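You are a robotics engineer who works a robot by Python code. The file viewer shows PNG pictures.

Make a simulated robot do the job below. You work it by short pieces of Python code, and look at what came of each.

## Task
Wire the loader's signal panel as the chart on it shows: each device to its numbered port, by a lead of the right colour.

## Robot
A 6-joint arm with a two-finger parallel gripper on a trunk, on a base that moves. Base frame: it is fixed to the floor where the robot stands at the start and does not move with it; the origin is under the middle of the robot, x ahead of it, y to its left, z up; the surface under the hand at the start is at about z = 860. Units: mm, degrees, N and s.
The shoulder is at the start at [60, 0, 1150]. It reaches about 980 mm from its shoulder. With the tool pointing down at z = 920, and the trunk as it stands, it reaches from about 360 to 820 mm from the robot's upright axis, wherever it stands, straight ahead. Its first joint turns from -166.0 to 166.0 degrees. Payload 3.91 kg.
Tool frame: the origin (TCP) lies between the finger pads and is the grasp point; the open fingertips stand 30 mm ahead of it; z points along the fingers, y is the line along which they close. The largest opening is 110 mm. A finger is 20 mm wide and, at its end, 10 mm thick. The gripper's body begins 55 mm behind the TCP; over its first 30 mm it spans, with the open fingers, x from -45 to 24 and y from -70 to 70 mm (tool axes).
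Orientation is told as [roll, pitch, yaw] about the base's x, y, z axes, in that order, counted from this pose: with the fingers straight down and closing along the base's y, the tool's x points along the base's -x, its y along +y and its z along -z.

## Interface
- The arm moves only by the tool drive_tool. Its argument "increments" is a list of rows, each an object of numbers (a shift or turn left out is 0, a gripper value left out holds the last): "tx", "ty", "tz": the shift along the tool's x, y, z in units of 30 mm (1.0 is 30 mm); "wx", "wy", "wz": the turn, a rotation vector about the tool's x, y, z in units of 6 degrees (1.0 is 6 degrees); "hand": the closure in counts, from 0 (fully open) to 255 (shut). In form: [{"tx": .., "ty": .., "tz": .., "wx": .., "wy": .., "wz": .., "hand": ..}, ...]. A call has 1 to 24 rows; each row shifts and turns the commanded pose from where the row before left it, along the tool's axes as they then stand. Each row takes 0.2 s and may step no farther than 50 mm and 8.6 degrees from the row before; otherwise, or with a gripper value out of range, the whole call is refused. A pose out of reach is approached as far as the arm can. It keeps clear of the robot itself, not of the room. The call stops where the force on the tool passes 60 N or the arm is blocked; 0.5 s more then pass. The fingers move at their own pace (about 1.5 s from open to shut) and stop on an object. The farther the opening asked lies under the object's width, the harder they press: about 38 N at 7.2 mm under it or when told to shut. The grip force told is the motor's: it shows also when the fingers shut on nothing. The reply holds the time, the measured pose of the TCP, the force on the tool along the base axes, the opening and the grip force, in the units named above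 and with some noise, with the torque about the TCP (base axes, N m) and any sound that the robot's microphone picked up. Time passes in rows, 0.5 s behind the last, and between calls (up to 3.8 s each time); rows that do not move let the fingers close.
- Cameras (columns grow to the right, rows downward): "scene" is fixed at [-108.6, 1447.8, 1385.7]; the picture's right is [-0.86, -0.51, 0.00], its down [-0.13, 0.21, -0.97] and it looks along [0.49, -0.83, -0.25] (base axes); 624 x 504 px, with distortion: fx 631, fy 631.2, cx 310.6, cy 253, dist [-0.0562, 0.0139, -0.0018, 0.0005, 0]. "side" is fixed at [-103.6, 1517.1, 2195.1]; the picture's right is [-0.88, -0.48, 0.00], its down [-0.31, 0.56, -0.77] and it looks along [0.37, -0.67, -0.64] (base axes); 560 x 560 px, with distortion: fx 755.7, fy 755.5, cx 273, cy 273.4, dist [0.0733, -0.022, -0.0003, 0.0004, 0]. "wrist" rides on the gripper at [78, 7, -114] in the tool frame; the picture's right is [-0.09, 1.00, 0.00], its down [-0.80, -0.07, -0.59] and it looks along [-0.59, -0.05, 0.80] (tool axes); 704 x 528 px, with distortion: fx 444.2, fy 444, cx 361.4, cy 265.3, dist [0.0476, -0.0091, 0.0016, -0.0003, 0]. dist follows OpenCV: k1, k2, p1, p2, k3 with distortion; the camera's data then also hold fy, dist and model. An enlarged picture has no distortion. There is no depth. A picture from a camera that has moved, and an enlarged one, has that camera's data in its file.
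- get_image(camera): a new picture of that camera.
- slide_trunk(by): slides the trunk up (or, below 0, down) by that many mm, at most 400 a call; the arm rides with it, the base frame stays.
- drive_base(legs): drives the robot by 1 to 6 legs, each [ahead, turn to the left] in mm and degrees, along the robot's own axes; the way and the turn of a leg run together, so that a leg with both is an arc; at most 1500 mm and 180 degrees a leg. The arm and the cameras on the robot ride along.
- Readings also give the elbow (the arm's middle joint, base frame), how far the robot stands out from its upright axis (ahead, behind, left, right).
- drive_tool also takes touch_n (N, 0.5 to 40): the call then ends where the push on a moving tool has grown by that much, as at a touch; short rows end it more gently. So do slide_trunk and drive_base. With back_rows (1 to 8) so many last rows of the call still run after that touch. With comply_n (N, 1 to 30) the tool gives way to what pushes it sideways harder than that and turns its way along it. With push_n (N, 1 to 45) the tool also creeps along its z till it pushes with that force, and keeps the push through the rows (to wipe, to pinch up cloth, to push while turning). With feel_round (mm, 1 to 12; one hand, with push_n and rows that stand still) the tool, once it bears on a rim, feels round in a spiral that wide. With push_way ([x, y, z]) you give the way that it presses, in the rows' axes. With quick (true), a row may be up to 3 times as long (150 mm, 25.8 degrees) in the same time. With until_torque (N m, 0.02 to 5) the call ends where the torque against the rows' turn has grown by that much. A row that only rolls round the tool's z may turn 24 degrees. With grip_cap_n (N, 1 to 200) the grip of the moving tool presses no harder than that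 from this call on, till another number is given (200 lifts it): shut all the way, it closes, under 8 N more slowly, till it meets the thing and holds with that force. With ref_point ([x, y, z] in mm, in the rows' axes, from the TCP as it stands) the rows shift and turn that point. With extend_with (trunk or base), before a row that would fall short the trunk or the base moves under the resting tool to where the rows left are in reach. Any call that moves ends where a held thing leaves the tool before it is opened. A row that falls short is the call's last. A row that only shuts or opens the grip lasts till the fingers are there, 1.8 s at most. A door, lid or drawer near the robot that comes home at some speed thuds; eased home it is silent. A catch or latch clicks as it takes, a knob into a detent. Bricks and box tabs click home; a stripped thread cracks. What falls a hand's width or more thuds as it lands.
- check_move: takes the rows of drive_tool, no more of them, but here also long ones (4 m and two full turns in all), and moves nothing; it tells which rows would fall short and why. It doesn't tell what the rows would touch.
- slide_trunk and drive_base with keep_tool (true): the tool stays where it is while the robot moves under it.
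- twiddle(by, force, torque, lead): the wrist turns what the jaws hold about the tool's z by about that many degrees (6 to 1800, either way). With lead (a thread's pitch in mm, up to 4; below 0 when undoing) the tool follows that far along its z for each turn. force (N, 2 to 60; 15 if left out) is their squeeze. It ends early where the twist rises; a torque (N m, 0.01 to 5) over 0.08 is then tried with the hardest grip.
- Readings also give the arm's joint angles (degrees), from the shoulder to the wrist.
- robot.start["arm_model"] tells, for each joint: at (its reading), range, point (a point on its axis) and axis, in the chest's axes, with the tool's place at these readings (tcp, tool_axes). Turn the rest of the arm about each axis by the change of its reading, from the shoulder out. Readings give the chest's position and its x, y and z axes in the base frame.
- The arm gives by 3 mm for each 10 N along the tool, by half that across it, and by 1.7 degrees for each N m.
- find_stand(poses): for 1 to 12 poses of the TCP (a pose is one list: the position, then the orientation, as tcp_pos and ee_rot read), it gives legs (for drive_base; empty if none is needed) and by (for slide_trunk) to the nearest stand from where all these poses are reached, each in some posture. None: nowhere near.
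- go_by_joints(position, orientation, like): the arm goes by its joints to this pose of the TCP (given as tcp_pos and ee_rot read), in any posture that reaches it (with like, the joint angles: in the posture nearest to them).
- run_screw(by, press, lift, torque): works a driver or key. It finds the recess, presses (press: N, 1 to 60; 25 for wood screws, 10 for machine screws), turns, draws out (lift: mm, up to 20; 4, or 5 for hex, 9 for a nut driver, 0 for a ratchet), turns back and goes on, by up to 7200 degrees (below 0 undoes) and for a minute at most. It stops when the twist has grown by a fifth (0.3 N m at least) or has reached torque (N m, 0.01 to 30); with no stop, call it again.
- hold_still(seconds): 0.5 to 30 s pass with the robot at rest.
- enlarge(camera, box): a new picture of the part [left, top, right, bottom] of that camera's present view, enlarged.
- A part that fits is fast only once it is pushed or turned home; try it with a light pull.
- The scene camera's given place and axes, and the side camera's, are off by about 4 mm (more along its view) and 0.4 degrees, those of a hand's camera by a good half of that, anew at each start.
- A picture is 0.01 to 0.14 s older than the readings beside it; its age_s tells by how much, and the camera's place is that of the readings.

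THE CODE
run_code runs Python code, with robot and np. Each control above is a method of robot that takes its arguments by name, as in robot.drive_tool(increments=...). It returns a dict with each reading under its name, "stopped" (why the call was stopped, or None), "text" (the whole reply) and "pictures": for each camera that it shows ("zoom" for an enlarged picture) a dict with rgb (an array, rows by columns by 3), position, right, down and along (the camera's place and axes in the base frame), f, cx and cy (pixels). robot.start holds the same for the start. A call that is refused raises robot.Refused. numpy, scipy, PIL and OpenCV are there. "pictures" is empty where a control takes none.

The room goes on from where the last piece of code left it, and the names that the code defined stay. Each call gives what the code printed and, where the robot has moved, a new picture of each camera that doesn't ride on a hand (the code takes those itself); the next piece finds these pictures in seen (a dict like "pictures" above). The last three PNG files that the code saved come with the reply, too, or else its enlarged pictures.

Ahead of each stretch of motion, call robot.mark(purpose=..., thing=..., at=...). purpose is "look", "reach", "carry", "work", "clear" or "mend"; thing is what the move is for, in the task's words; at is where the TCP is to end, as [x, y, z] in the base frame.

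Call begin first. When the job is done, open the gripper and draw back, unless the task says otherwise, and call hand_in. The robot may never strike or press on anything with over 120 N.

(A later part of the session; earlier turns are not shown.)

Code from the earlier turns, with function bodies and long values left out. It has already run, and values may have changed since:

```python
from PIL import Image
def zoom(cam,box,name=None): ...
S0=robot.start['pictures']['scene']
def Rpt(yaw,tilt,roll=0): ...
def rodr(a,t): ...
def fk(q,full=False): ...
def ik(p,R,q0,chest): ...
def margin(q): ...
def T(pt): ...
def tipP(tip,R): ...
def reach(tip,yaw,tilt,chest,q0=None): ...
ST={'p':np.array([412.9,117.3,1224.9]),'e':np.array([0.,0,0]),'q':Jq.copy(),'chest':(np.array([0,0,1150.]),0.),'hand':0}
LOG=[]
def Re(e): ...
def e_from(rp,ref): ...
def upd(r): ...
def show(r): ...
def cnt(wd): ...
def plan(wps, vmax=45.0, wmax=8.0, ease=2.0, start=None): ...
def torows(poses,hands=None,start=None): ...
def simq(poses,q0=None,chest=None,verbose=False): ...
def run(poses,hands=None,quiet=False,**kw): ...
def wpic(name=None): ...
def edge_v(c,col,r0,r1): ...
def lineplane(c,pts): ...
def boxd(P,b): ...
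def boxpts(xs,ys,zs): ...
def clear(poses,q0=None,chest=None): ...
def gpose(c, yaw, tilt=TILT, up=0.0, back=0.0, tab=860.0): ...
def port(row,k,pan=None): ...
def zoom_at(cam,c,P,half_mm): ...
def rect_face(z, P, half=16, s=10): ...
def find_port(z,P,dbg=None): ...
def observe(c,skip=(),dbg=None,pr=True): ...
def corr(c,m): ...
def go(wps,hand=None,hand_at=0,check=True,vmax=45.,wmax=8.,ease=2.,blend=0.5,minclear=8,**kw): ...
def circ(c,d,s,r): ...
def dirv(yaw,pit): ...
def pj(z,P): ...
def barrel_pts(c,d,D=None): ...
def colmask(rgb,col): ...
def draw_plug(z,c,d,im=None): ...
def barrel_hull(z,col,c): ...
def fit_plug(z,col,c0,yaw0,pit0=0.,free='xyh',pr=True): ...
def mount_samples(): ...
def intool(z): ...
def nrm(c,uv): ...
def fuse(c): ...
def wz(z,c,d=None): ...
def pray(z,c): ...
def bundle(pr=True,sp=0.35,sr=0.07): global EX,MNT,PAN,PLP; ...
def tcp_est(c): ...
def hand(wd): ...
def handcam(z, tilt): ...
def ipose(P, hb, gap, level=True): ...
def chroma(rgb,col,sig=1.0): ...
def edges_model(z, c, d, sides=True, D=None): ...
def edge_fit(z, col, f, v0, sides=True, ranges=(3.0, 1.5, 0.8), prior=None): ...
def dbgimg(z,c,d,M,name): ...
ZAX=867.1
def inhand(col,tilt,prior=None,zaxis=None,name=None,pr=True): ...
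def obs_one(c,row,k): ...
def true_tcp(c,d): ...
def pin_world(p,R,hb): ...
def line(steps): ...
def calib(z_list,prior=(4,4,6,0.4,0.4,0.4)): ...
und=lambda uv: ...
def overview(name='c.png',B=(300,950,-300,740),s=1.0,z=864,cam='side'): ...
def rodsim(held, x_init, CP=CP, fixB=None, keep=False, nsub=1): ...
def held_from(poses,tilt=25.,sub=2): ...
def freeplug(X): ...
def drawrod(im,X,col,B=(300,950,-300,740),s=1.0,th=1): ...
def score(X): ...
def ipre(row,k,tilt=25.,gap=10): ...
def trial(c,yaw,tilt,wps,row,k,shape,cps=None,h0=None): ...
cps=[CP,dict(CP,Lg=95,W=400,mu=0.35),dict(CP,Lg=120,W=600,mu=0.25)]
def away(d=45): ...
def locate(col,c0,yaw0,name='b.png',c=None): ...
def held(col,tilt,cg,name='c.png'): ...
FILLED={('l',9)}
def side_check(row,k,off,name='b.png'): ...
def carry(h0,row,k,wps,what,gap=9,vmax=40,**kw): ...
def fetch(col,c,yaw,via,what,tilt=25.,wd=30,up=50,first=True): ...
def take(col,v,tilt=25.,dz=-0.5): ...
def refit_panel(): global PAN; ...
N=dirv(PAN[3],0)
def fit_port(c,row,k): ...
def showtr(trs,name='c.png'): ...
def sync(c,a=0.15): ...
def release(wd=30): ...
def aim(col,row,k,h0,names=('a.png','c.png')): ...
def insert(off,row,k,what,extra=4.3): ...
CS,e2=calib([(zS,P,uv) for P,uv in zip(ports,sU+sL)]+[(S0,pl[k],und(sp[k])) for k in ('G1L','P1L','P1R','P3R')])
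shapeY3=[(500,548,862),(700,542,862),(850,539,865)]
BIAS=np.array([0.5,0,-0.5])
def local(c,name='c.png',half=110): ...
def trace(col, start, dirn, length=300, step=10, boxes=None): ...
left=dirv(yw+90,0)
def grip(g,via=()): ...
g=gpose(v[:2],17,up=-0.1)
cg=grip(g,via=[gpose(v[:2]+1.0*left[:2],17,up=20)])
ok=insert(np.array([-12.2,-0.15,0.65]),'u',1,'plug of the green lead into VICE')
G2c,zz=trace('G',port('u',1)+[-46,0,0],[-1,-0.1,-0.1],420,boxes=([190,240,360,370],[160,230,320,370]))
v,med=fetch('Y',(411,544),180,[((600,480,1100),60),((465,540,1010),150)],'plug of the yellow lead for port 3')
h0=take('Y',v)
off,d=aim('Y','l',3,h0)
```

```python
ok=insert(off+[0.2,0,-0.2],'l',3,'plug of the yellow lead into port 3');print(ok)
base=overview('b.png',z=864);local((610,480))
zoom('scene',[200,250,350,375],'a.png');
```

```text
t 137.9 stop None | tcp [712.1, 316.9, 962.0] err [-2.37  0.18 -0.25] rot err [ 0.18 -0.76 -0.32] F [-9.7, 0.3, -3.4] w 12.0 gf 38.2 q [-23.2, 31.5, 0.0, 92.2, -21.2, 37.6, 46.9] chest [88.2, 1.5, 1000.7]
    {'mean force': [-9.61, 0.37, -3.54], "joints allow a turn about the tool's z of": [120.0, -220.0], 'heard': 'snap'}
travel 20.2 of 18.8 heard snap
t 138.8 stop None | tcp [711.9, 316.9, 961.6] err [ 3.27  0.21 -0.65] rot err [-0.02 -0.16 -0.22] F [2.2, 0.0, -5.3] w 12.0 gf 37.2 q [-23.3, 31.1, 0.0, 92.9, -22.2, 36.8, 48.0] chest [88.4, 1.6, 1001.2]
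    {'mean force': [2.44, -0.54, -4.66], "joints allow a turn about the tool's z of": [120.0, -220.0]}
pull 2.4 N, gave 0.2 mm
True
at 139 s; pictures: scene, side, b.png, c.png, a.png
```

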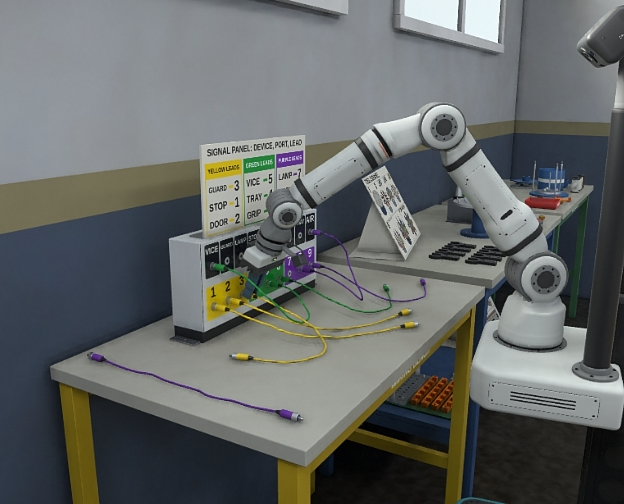

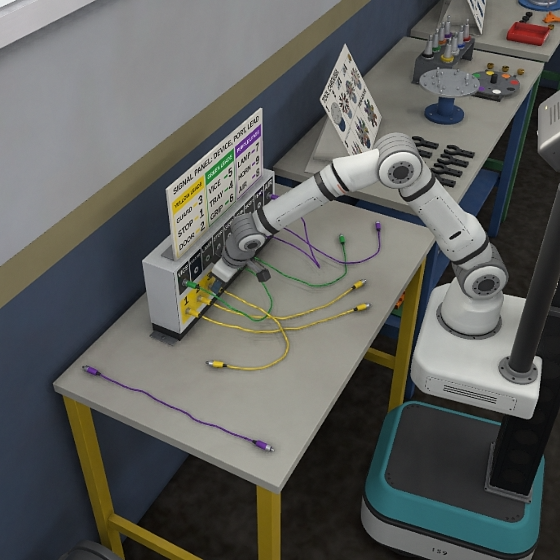

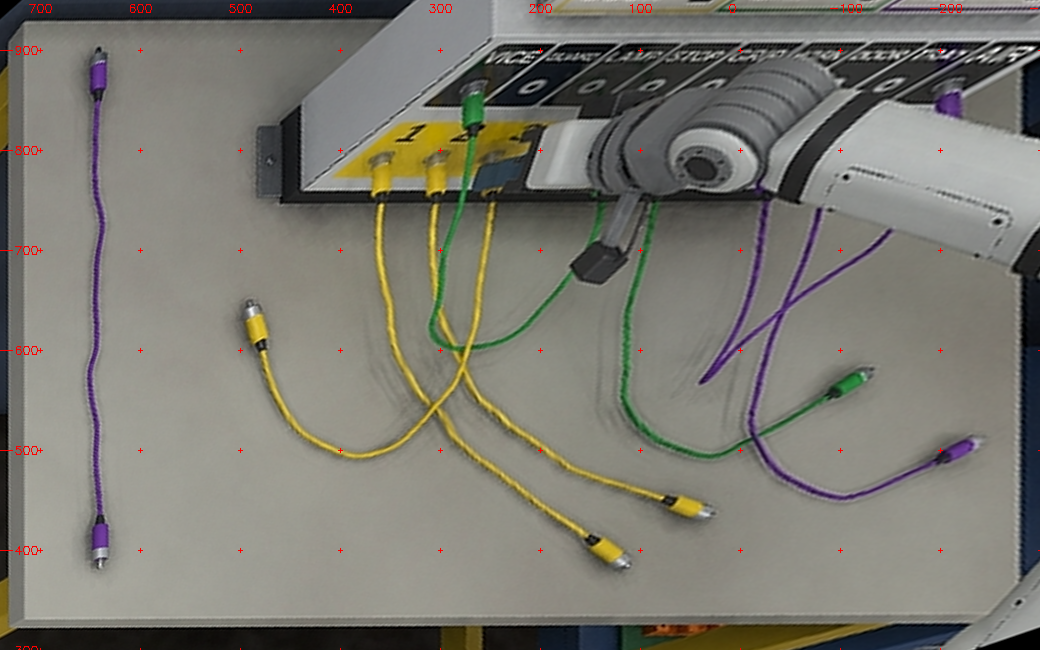

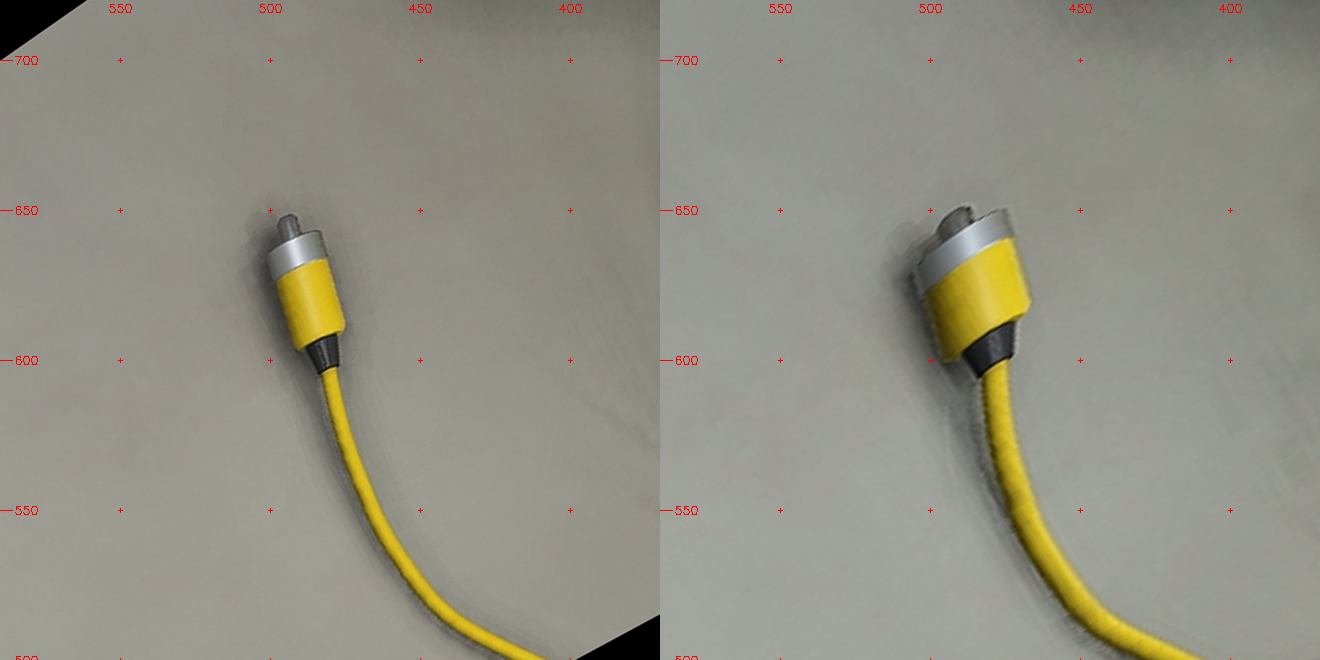

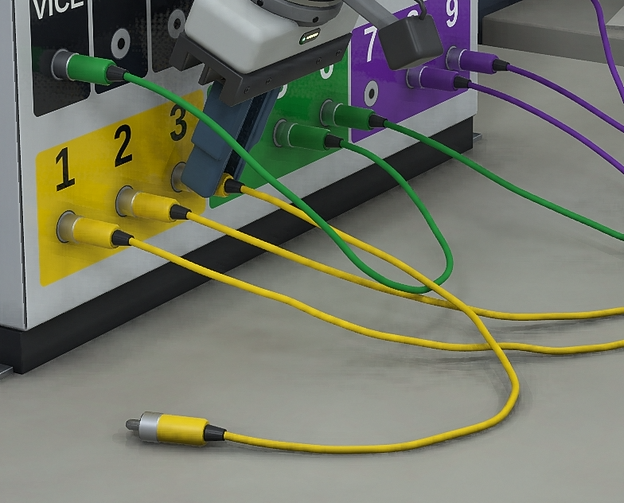

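```python
release(33)
c=np.array([619,487.]);g=gpose(c,-2);pre=gpose(c,-2,up=50)
robot.mark(purpose='reach',thing='plug of the yellow lead for GUARD',at=list(map(float,g[0])))
r=go([away(50),((665,335,1095),(0,25,0)),((630,440,1110),(-1,25,0)),((608,492,1040),(-2,25,0)),pre])
v,med=locate('Y',c,15);assert med<0.12
cg=grip(gpose(v[:2],-1,up=-0.3));h0=held('Y',25.,cg)
assert 11.5<ST['r']['width']<13.2
r=carry(h0,'u',2,[((608,490,1000),0),((620,470,1105),0),((655,385,1110),0)],'plug of the yellow lead into GUARD',gap=10)
off,d=aim('Y','u',2,h0);side_check('u',2,off+BIAS)
```

```text
t 140.4 stop None | tcp [712.0, 316.9, 962.4] err [3.37 0.21 0.15] rot err [ 0.08 -0.36 -0.02] F [0.4, 0.4, -0.7] w 33.0 gf 0.1 q [-23.3, 31.2, 0.0, 92.7, -21.9, 36.9, 47.7] chest [88.7, 1.2, 1001.2]
    {'mean force': [0.9, 0.27, -0.24], "joints allow a turn about the tool's z of": [120.0, -220.0]}
{'n': 12, 'err': np.float64(0.0), 'margin': 53, 'j6min': 37, 'dq': 6, 'qend': array([-43.,  38.,  84., -28.,  46.,  72.]), 'clear': {'hand-panel': (22, 0), 'hand-chart': (55, 0)}}
t 143.4 stop None | tcp [610.1, 486.2, 944.6] err [ 1.77 -1.17  1.98] rot err [ 0.2  0.1 -0.4] F [0.2, -0.3, 0.1] w 33.0 gf 0.0 q [-42.4, 37.9, 0.0, 84.0, -28.2, 46.5, 71.3] chest [88.6, 1.2, 1001.2]
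    {"joints allow a turn about the tool's z of": [100.0, -240.0]}
plug [618.39 485.8   16.81] med 0.128 hull [618.81 485.8   16.19]
Traceback (most recent call last):
  File "code63", line 6, in <module>
    v,med=locate('Y',c,15);assert med<0.12
                                  ^^^^^^^^
AssertionError
at 143 s; pictures: scene, side, a.png, b.png
```

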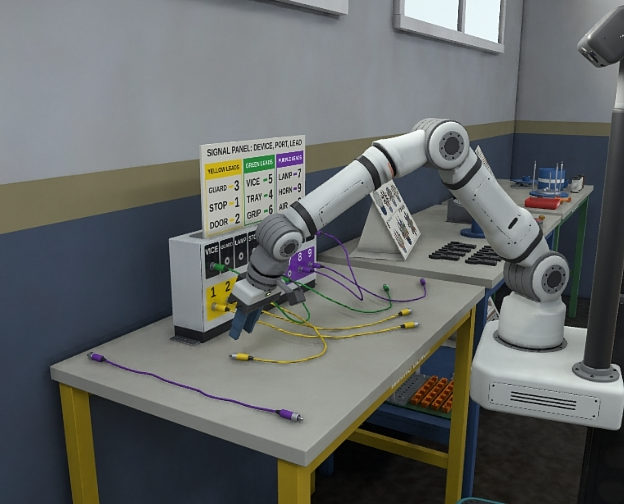

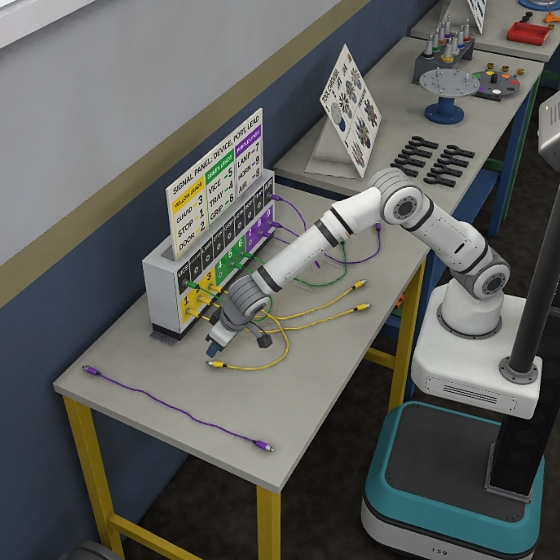

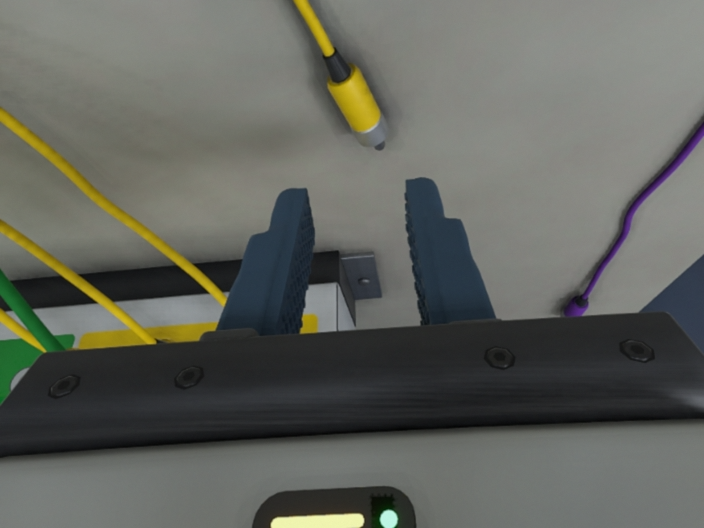

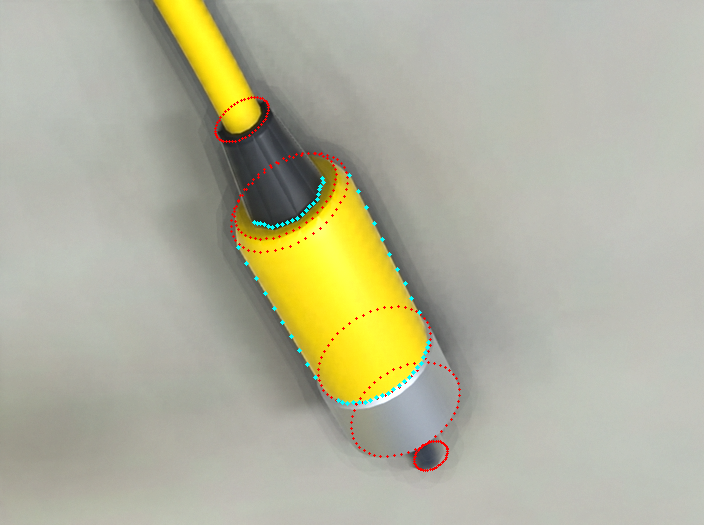

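```python
ST['p']+=[0.8,0,0.2]
def held(col,tilt,cg,name='c.png'):
    zt=(2*tcp_est(cg)[0][2]+LOG[-2][2]['tcp_pos'][2]+0.5*ST['p'][2])/3.5
    h=inhand(col,tilt,zaxis=ZAX-zt,name=name);assert h['med']<0.2,'bad fit';assert 11.3<ST['r']['width']<13.2,'odd width';return h
cg=grip(gpose(v[:2],-1,up=-0.5));h0=held('Y',25.,cg)
r=carry(h0,'u',2,[((608,490,1000),0),((620,470,1105),0),((655,385,1110),0)],'plug of the yellow lead into GUARD',gap=10)
off,d=aim('Y','u',2,h0);side_check('u',2,off+BIAS)
```

```text
{'n': 5, 'err': np.float64(0.0), 'margin': 60, 'j6min': 40, 'dq': 2, 'qend': array([-43.,  41.,  87., -31.,  40.,  75.]), 'clear': {}}
t 144.9 stop None | tcp [606.6, 486.9, 892.6] err [-1.11  0.92  0.48] rot err [-0.2 -0.2 -0.1] F [-0.3, 0.5, 0.4] w 33.0 gf 0.1 q [-42.6, 41.3, 0.0, 86.8, -31.0, 40.8, 74.9] chest [88.7, 1.2, 1001.2]
    {"joints allow a turn about the tool's z of": [90.0, -240.0]}
t 145.6 stop None | tcp [606.3, 486.1, 891.7] err [-1.41  0.12 -0.42] rot err [-0.2 -0.2 -0.1] F [0.2, 0.8, 0.7] w 12.6 gf 37.9 q [-42.6, 41.2, 0.0, 87.0, -31.1, 40.7, 75.0] chest [88.7, 1.3, 1001.2]
    {'mean force': [-0.01, -0.16, -0.02], "joints allow a turn about the tool's z of": [90.0, -240.0]}
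in hand [ 12.08  -0.16 -24.7 ] yaw 1.0 pitch 0.0 med 0.09
{'n': 12, 'err': np.float64(0.0), 'margin': 53, 'j6min': 41, 'dq': 5, 'qend': array([-29.,  28.,  84., -20.,  50.,  48.]), 'clear': {'hand-panel': (54, 11), 'hand-chart': (55, 11)}}
t 148.5 stop None | tcp [687.9, 368.8, 1051.7] err [-1.   -0.25 -0.66] rot err [0.05 0.2  0.2 ] F [-0.5, -1.0, 0.2] w 12.6 gf 38.4 q [-28.8, 27.9, 0.0, 83.5, -19.8, 49.9, 48.2] chest [88.6, 1.1, 1001.2]
    {"joints allow a turn about the tool's z of": [120.0, -220.0]}
in hand [ 12.04  -0.06 -24.75] yaw 0.5 pitch 1.0 med 0.06
ports seen [(2, [-1.0, -1.1], 0.91), (3, [-1.3, -0.9], 0.97), (4, [-1.5, -0.9], 0.97)]
pin - port [-9.6   0.4   0.31] axis yaw 0.4 pitch 0.6 err [0.54 0.62 0.09]
at 148 s; pictures: scene, side, a.png, c.png, b.png
```

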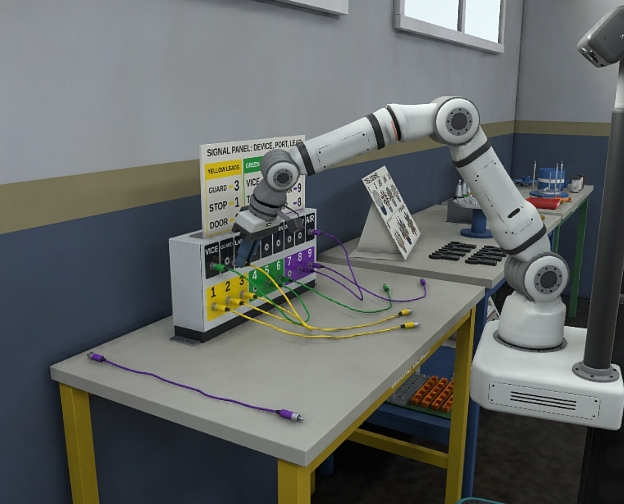

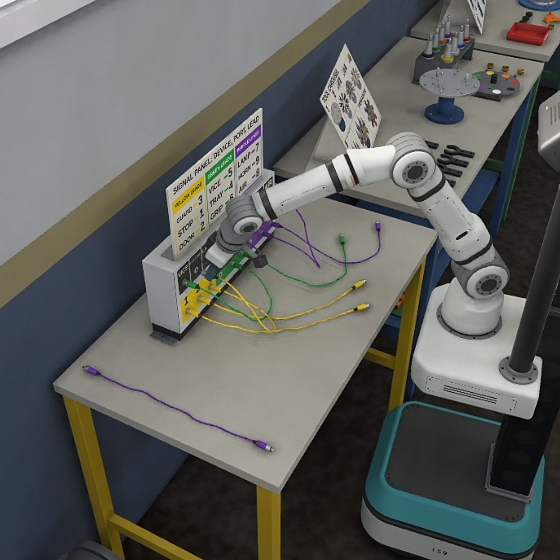

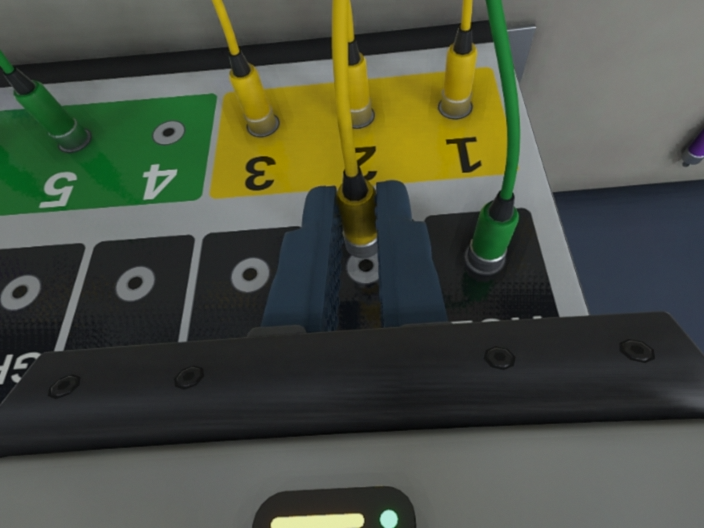

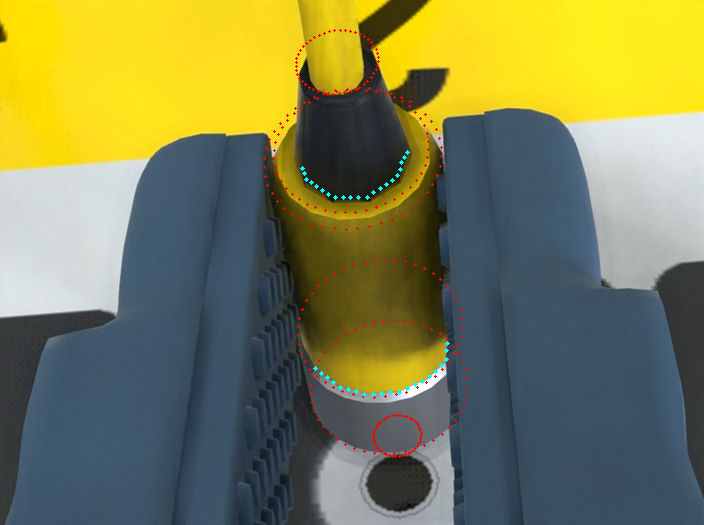

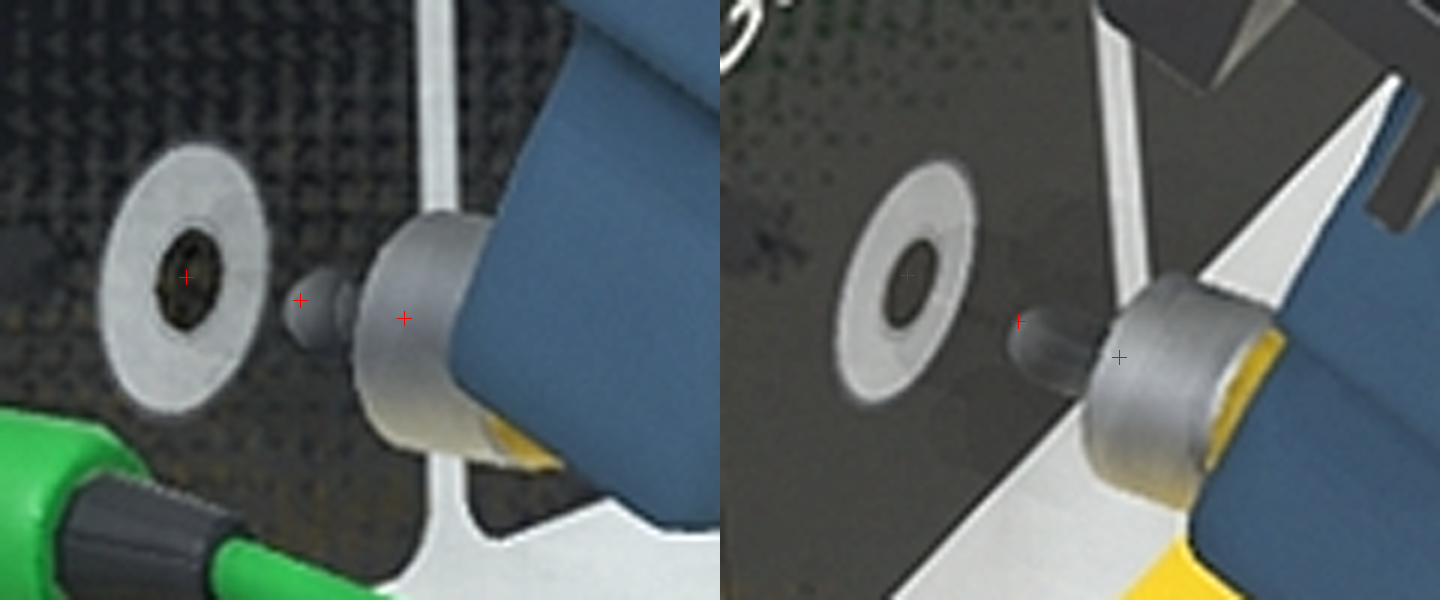

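```python
ok=insert(np.array([-8.3,0.4,-0.35]),'u',2,'plug of the yellow lead into GUARD');print(ok)
base=overview('b.png',z=864)
shapeP2=[(500,646,862),(700,645,862),(848,645,865)]
cA=[((390,642,975),175),((320,600,1130),135),((340,400,1170),100),((430,190,1130),55),((590,115,1040),10)]
cB=[((390,642,975),175),((300,620,1120),140),((300,420,1130),115),((420,220,1080),70),((590,120,1020),15)]
showtr([[trial((411,642),180,25,cA,'l',7,shapeP2,cps=cps)],[trial((411,642),180,25,cB,'l',7,shapeP2,cps=cps)]])
```

```text
t 150.6 stop None | tcp [706.7, 369.4, 1052.7] err [-4.87  0.39  0.07] rot err [ 0.04 -0.34 -0.04] F [-9.3, -2.1, -1.3] w 12.6 gf 37.9 q [-27.7, 30.3, 0.0, 79.3, -18.5, 51.8, 46.0] chest [87.0, 1.1, 1001.4]
    {'mean force': [-9.29, -2.96, -0.77], "joints allow a turn about the tool's z of": [120.0, -210.0]}
travel 17.5 of 18.3 heard None
False
[(array([481., 406., 866.]), 84), (array([481., 418., 866.]), 86), (array([479., 391., 866.]), 82)] {'n': 31, 'err': np.float64(0.0), 'margin': 18, 'j6min': 24, 'dq': 9, 'clear': {'hand-panel': (34, 30)}}
[(array([501., 442., 866.]), 90), (array([498., 453., 866.]), 95), (array([502., 428., 866.]), 85)] {'n': 31, 'err': np.float64(0.0), 'margin': 14, 'j6min': 24, 'dq': 13, 'clear': {'hand-panel': (34, 30)}}
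   regrasp [481. 406. 866.] 84 (array([-33.23,  22.92, 120.88,  45.03,  23.36, -81.36]), np.float64(0.0), 26)
   regrasp [501. 442. 866.] 90 (array([-33.9 ,  27.68, 112.33,  40.5 ,  28.36, -81.  ]), np.float64(0.0), 35)
at 151 s; pictures: scene, side, b.png, c.png
```

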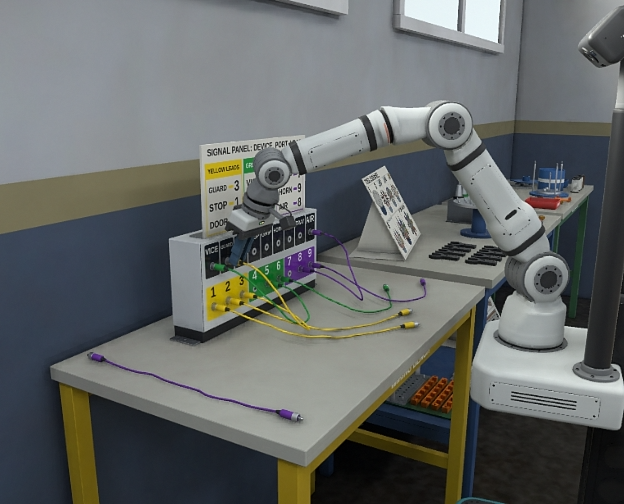

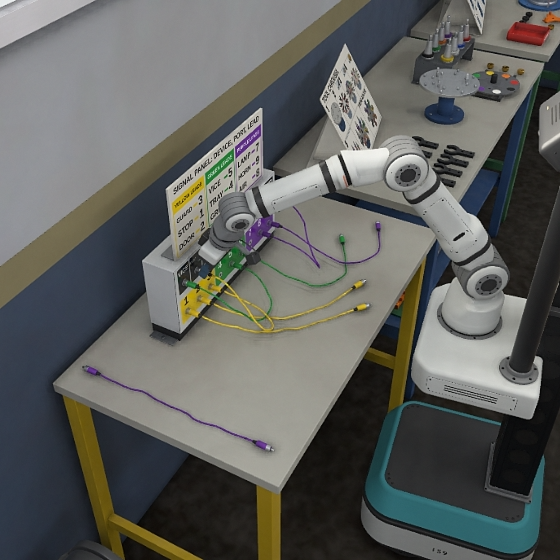

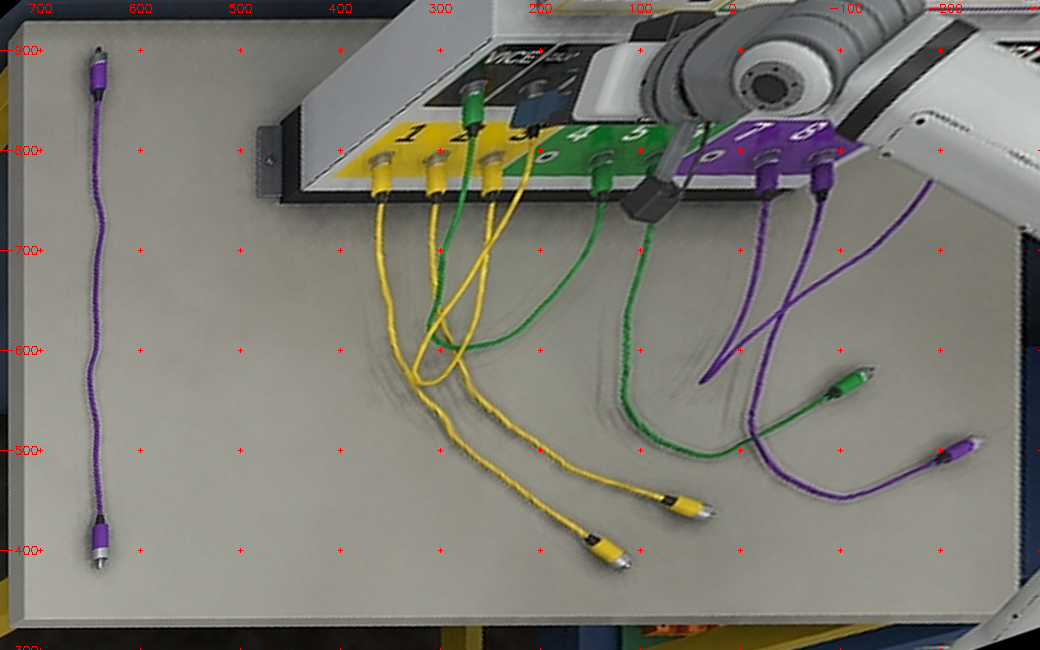

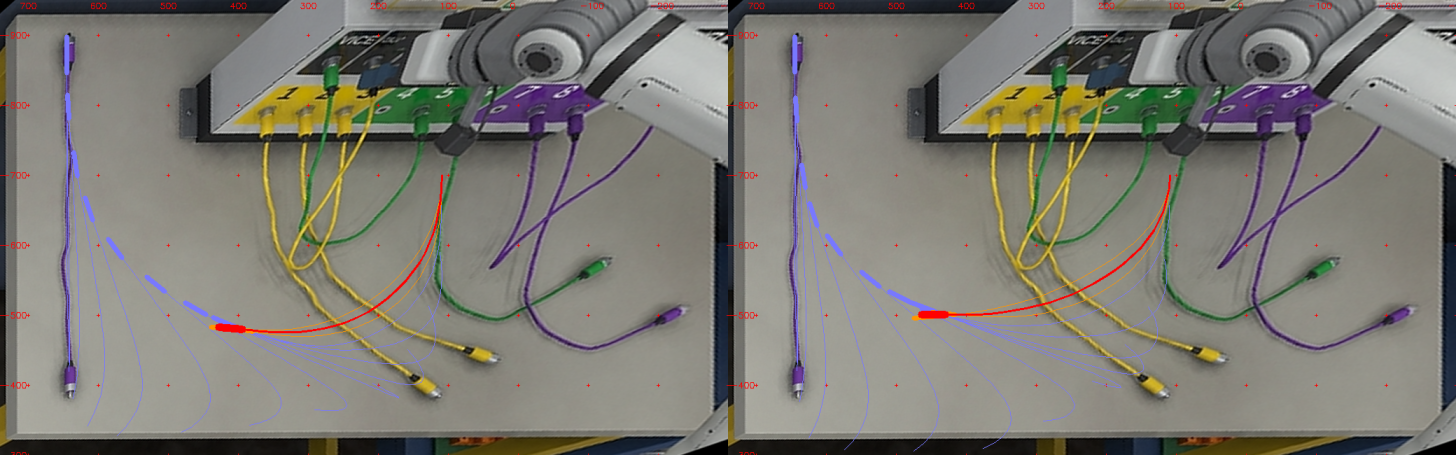

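```python
z0=zoom_at('scene',corr(S0,CS),port('u',2)+[-20,0,0],45)
r=run(line([1.3*N+[0,-0.2,0],1.2*N,(0,0,0),(0,0,0)]),touch_n=12)
z1=zoom_at('scene',corr(S0,CS),port('u',2)+[-20,0,0],45)
Image.fromarray(np.hstack([z0['rgb'],z1['rgb']])).save('a.png')
```

```text
t 151.6 stop None | tcp [709.1, 369.5, 1053.7] err [-4.97  0.68  1.07] rot err [-0.06 -0.54 -0.04] F [-10.6, -1.5, -0.5] w 12.6 gf 38.6 q [-27.5, 30.5, 0.0, 78.9, -18.3, 51.9, 45.6] chest [86.8, 1.2, 1001.5]
    {'mean force': [-11.3, -1.89, -0.48], "joints allow a turn about the tool's z of": [120.0, -210.0], 'heard': 'snap'}
at 152 s; pictures: scene, side, a.png
```

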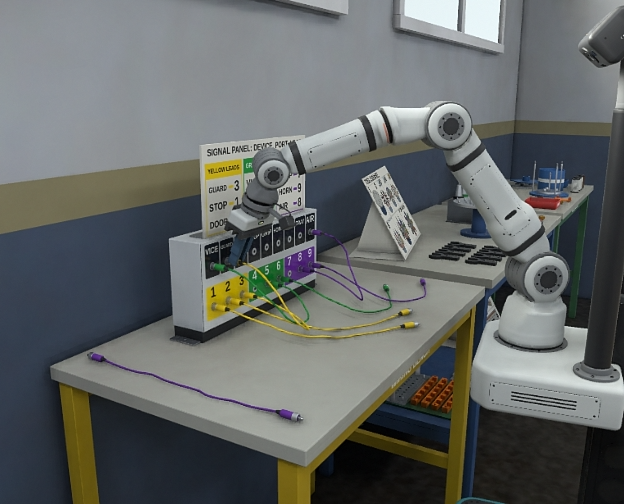

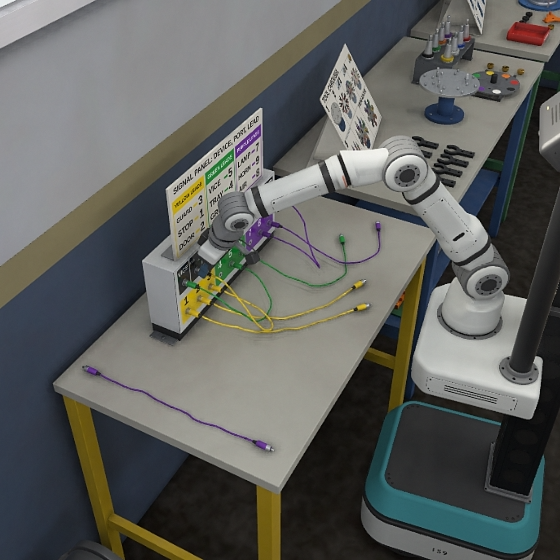

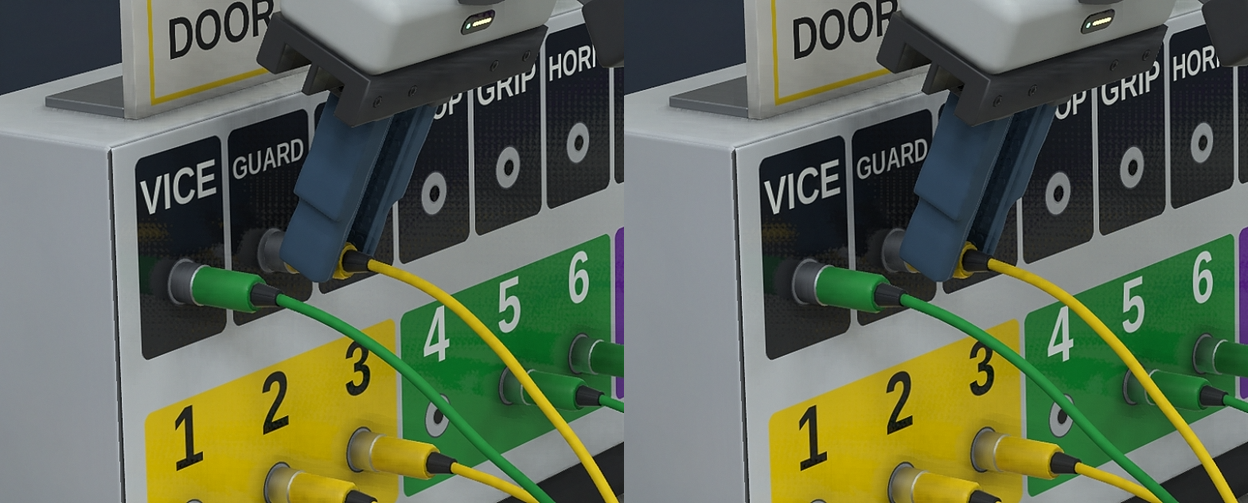

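```python
insert.__defaults__=(5.6,)
def pull(row,k):
    r=ST['r'];Fx=-np.array(r['mean force'])@N;back=Fx*0.42+1.8;x1=np.array(r['tcp_pos'])@N
    r=run(line([-0.55*back*N,-0.45*back*N,(0,0,0),(0,0,0)]));Fp=np.array(r['mean force'])@N
    print('pull %.1f N, gave %.1f mm'%(Fp,x1-np.array(r['tcp_pos'])@N));FILLED.add((row,k))
    return x1-np.array(r['tcp_pos'])@N<2.0 and not r.get('heard')
assert pull('u',2)
cA=[((390,642,975),175),((300,600,1130),135),((315,400,1170),100),((420,190,1130),55),((590,115,1040),10)]
o=trial((411,642),180,25,cA,'l',7,shapeP2,cps=cps)
for c in ((401,135),(443,55)):print('cable height near parked plug',min([X[i,2]-860 for X in o[0] for i in range(len(X)) if np.hypot(*(X[i,:2]-c))<30]+[999]))
release(30)
v,med=fetch('P',(411,642),180,[((600,500,1110),60),((465,630,1010),150)],'plug of the purple lead for port 7')
assert med<0.16
v[2]=v[2]%360
h0=take('P',v)
```

```text
t 152.5 stop None | tcp [709.2, 370.0, 1051.7] err [ 1.68  1.21 -0.93] rot err [0.04 0.26 0.16] F [4.6, -1.0, 0.7] w 12.6 gf 37.8 q [-27.8, 29.8, 0.0, 80.3, -19.2, 50.6, 46.6] chest [88.7, 0.8, 1000.2]
    {'mean force': [5.24, 0.31, -0.04], "joints allow a turn about the tool's z of": [120.0, -220.0]}
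pull 5.2 N, gave -0.1 mm
[(array([461., 409., 866.]), 92), (array([461., 420., 866.]), 95), (array([459., 394., 866.]), 90)] {'n': 31, 'err': np.float64(0.0), 'margin': 18, 'j6min': 24, 'dq': 9, 'clear': {'hand-panel': (34, 30)}}
cable height near parked plug 90.22660435753914
cable height near parked plug 999
t 154.2 stop None | tcp [706.7, 369.6, 1053.1] err [-0.82  0.81  0.47] rot err [0.04 0.26 0.26] F [0.2, -0.7, 0.5] w 30.5 gf 0.0 q [-27.7, 29.8, 0.0, 80.3, -19.2, 50.5, 46.4] chest [86.6, -0.3, 1001.1]
    {'mean force': [0.27, 0.32, -0.22], "joints allow a turn about the tool's z of": [120.0, -220.0]}
{'n': 26, 'err': np.float64(0.0), 'margin': 25, 'j6min': 51, 'dq': 9, 'qend': array([ -51.,   58.,   45.,   22.,   90., -122.]), 'clear': {'hand-panel': (54, 0), 'hand-chart': (41, 0)}}
t 157.4 stop None | tcp [558.8, 546.0, 1097.8] err [-2.53  0.62  0.32] rot err [0.14 0.4  0.  ] F [0.3, 0.2, -1.0] w 30.5 gf 0.1 q [-38.4, 30.5, 0.0, 72.3, 18.1, 58.1, -45.2] chest [86.6, -0.3, 1001.1]
    {"joints allow a turn about the tool's z of": [210.0, -120.0]}
t 160.5 stop None | tcp [421.3, 644.8, 944.5] err [-0.38  2.8   1.88] rot err [ 0.   0.2 -0.1] F [-0.4, 0.5, -0.8] w 30.5 gf 0.2 q [-51.0, 58.2, 0.0, 45.3, 21.8, 89.5, -122.2] chest [86.6, -0.2, 1001.1]
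    {"joints allow a turn about the tool's z of": [290.0, -50.0]}
plug [411.13 641.57 180.5 ] med 0.045 hull [410.18 641.47 180.74]
{'n': 5, 'err': np.float64(0.0), 'margin': 26, 'j6min': 85, 'dq': 2, 'qend': array([ -51.,   61.,   48.,   22.,   85., -125.]), 'clear': {}}
t 162.0 stop None | tcp [421.6, 641.9, 893.8] err [-0.21  0.23  1.28] rot err [-0.3  0.1 -0.1] F [-0.1, 0.7, -0.9] w 30.5 gf 0.1 q [-50.9, 60.2, 0.0, 49.3, 21.8, 84.1, -124.9] chest [86.6, -0.2, 1001.1]
    {"joints allow a turn about the tool's z of": [290.0, -40.0]}
t 162.7 stop None | tcp [421.9, 642.0, 893.5] err [0.09 0.33 0.98] rot err [-0.3  0.1 -0.1] F [0.0, 0.3, 0.1] w 12.0 gf 37.6 q [-50.9, 60.3, 0.0, 49.2, 21.8, 84.1, -124.9] chest [86.7, -0.2, 1001.1]
    {'mean force': [-0.05, 0.0, 0.11], "joints allow a turn about the tool's z of": [290.0, -40.0]}
in hand [ 11.32  -0.1  -26.07] yaw -0.2 pitch 0.0 med 0.16
at 163 s; pictures: scene, side, a.png, b.png, c.png
```

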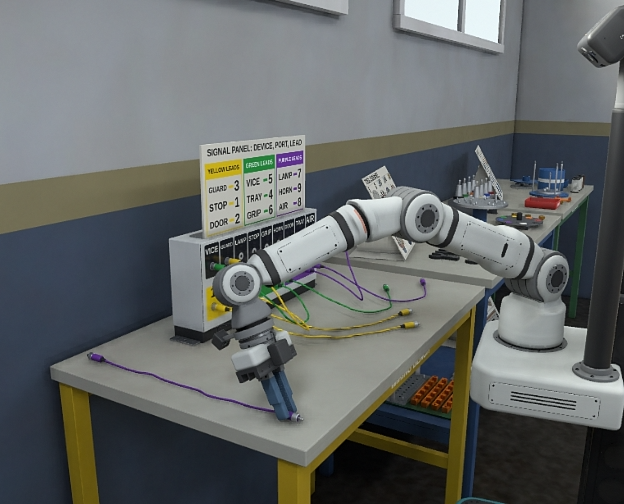

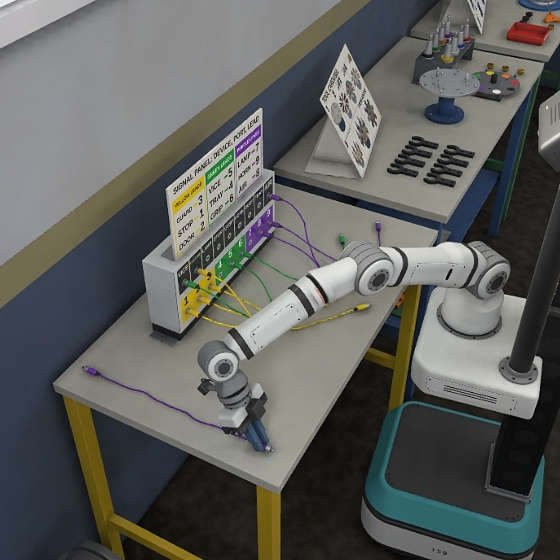

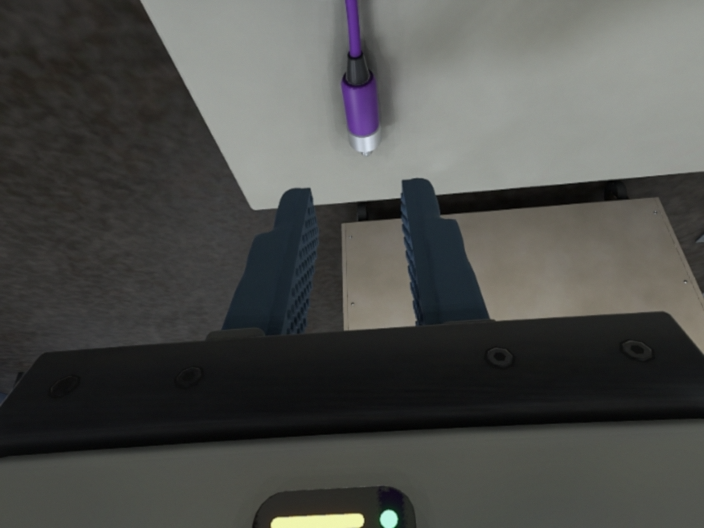

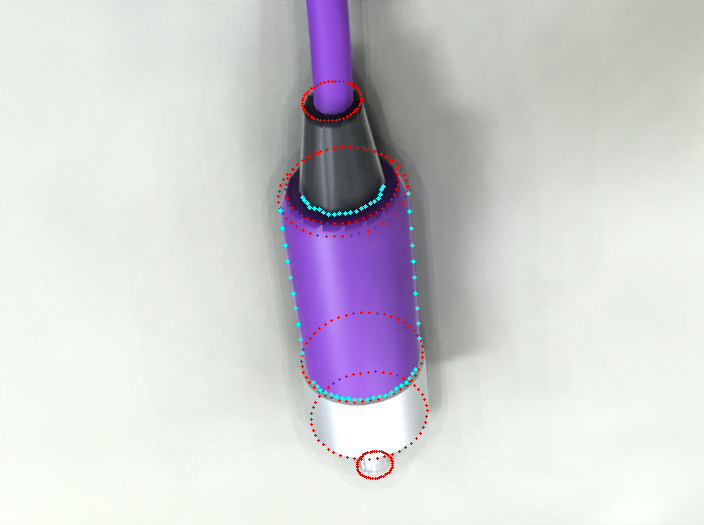

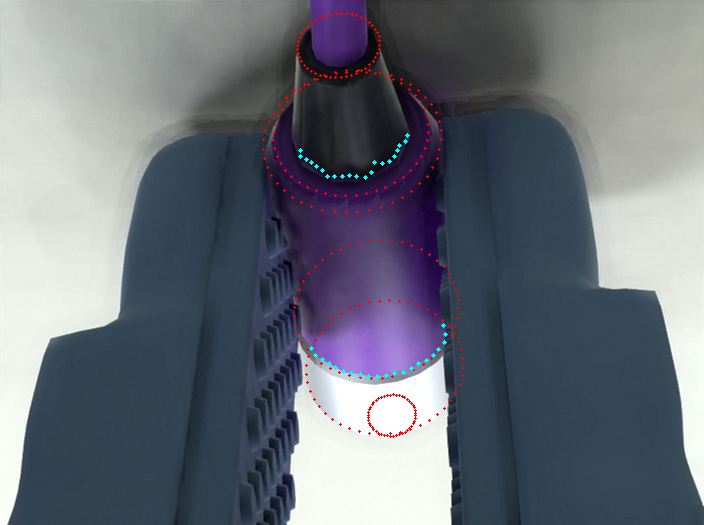

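```python
r=carry(h0,'l',7,cA,'plug of the purple lead into port 7',gap=10,vmax=44)
off,d=aim('P','l',7,h0);side_check('l',7,off+BIAS)
```

```text
{'n': 29, 'err': np.float64(0.0), 'margin': 18, 'j6min': 24, 'dq': 9, 'qend': array([ -3.,  19., 112., -12.,  24.,  22.]), 'clear': {'hand-panel': (35, 28)}}
t 166.8 stop None | tcp [330.3, 331.0, 1165.4] err [-2.   -2.29  0.03] rot err [ 0.09 -0.1  -0.1 ] F [-0.1, 0.7, -0.7] w 12.0 gf 38.3 q [-43.0, -15.9, 0.0, 118.6, 16.7, 57.7, -41.9] chest [86.5, -0.4, 1001.1]
    {"joints allow a turn about the tool's z of": [210.0, -130.0]}
t 170.1 stop None | tcp [689.0, 109.6, 963.7] err [-1.8  -0.13  1.98] rot err [ 0.05 -0.1  -0.2 ] F [0.0, -0.4, -1.5] w 12.1 gf 38.1 q [-3.0, 18.9, 0.0, 113.0, -13.0, 24.2, 22.8] chest [86.7, -0.4, 1001.1]
    {"joints allow a turn about the tool's z of": [150.0, -190.0]}
in hand [ 11.25   0.01 -26.18] yaw 0.6 pitch 1.2 med 0.06
ports seen [(7, [-0.8, 0.7], 0.91)]
pin - port [-11.64   0.84   1.98] axis yaw 0.4 pitch 0.5 err [-1.18  0.57  1.39]
at 170 s; pictures: scene, side, a.png, c.png, b.png
```

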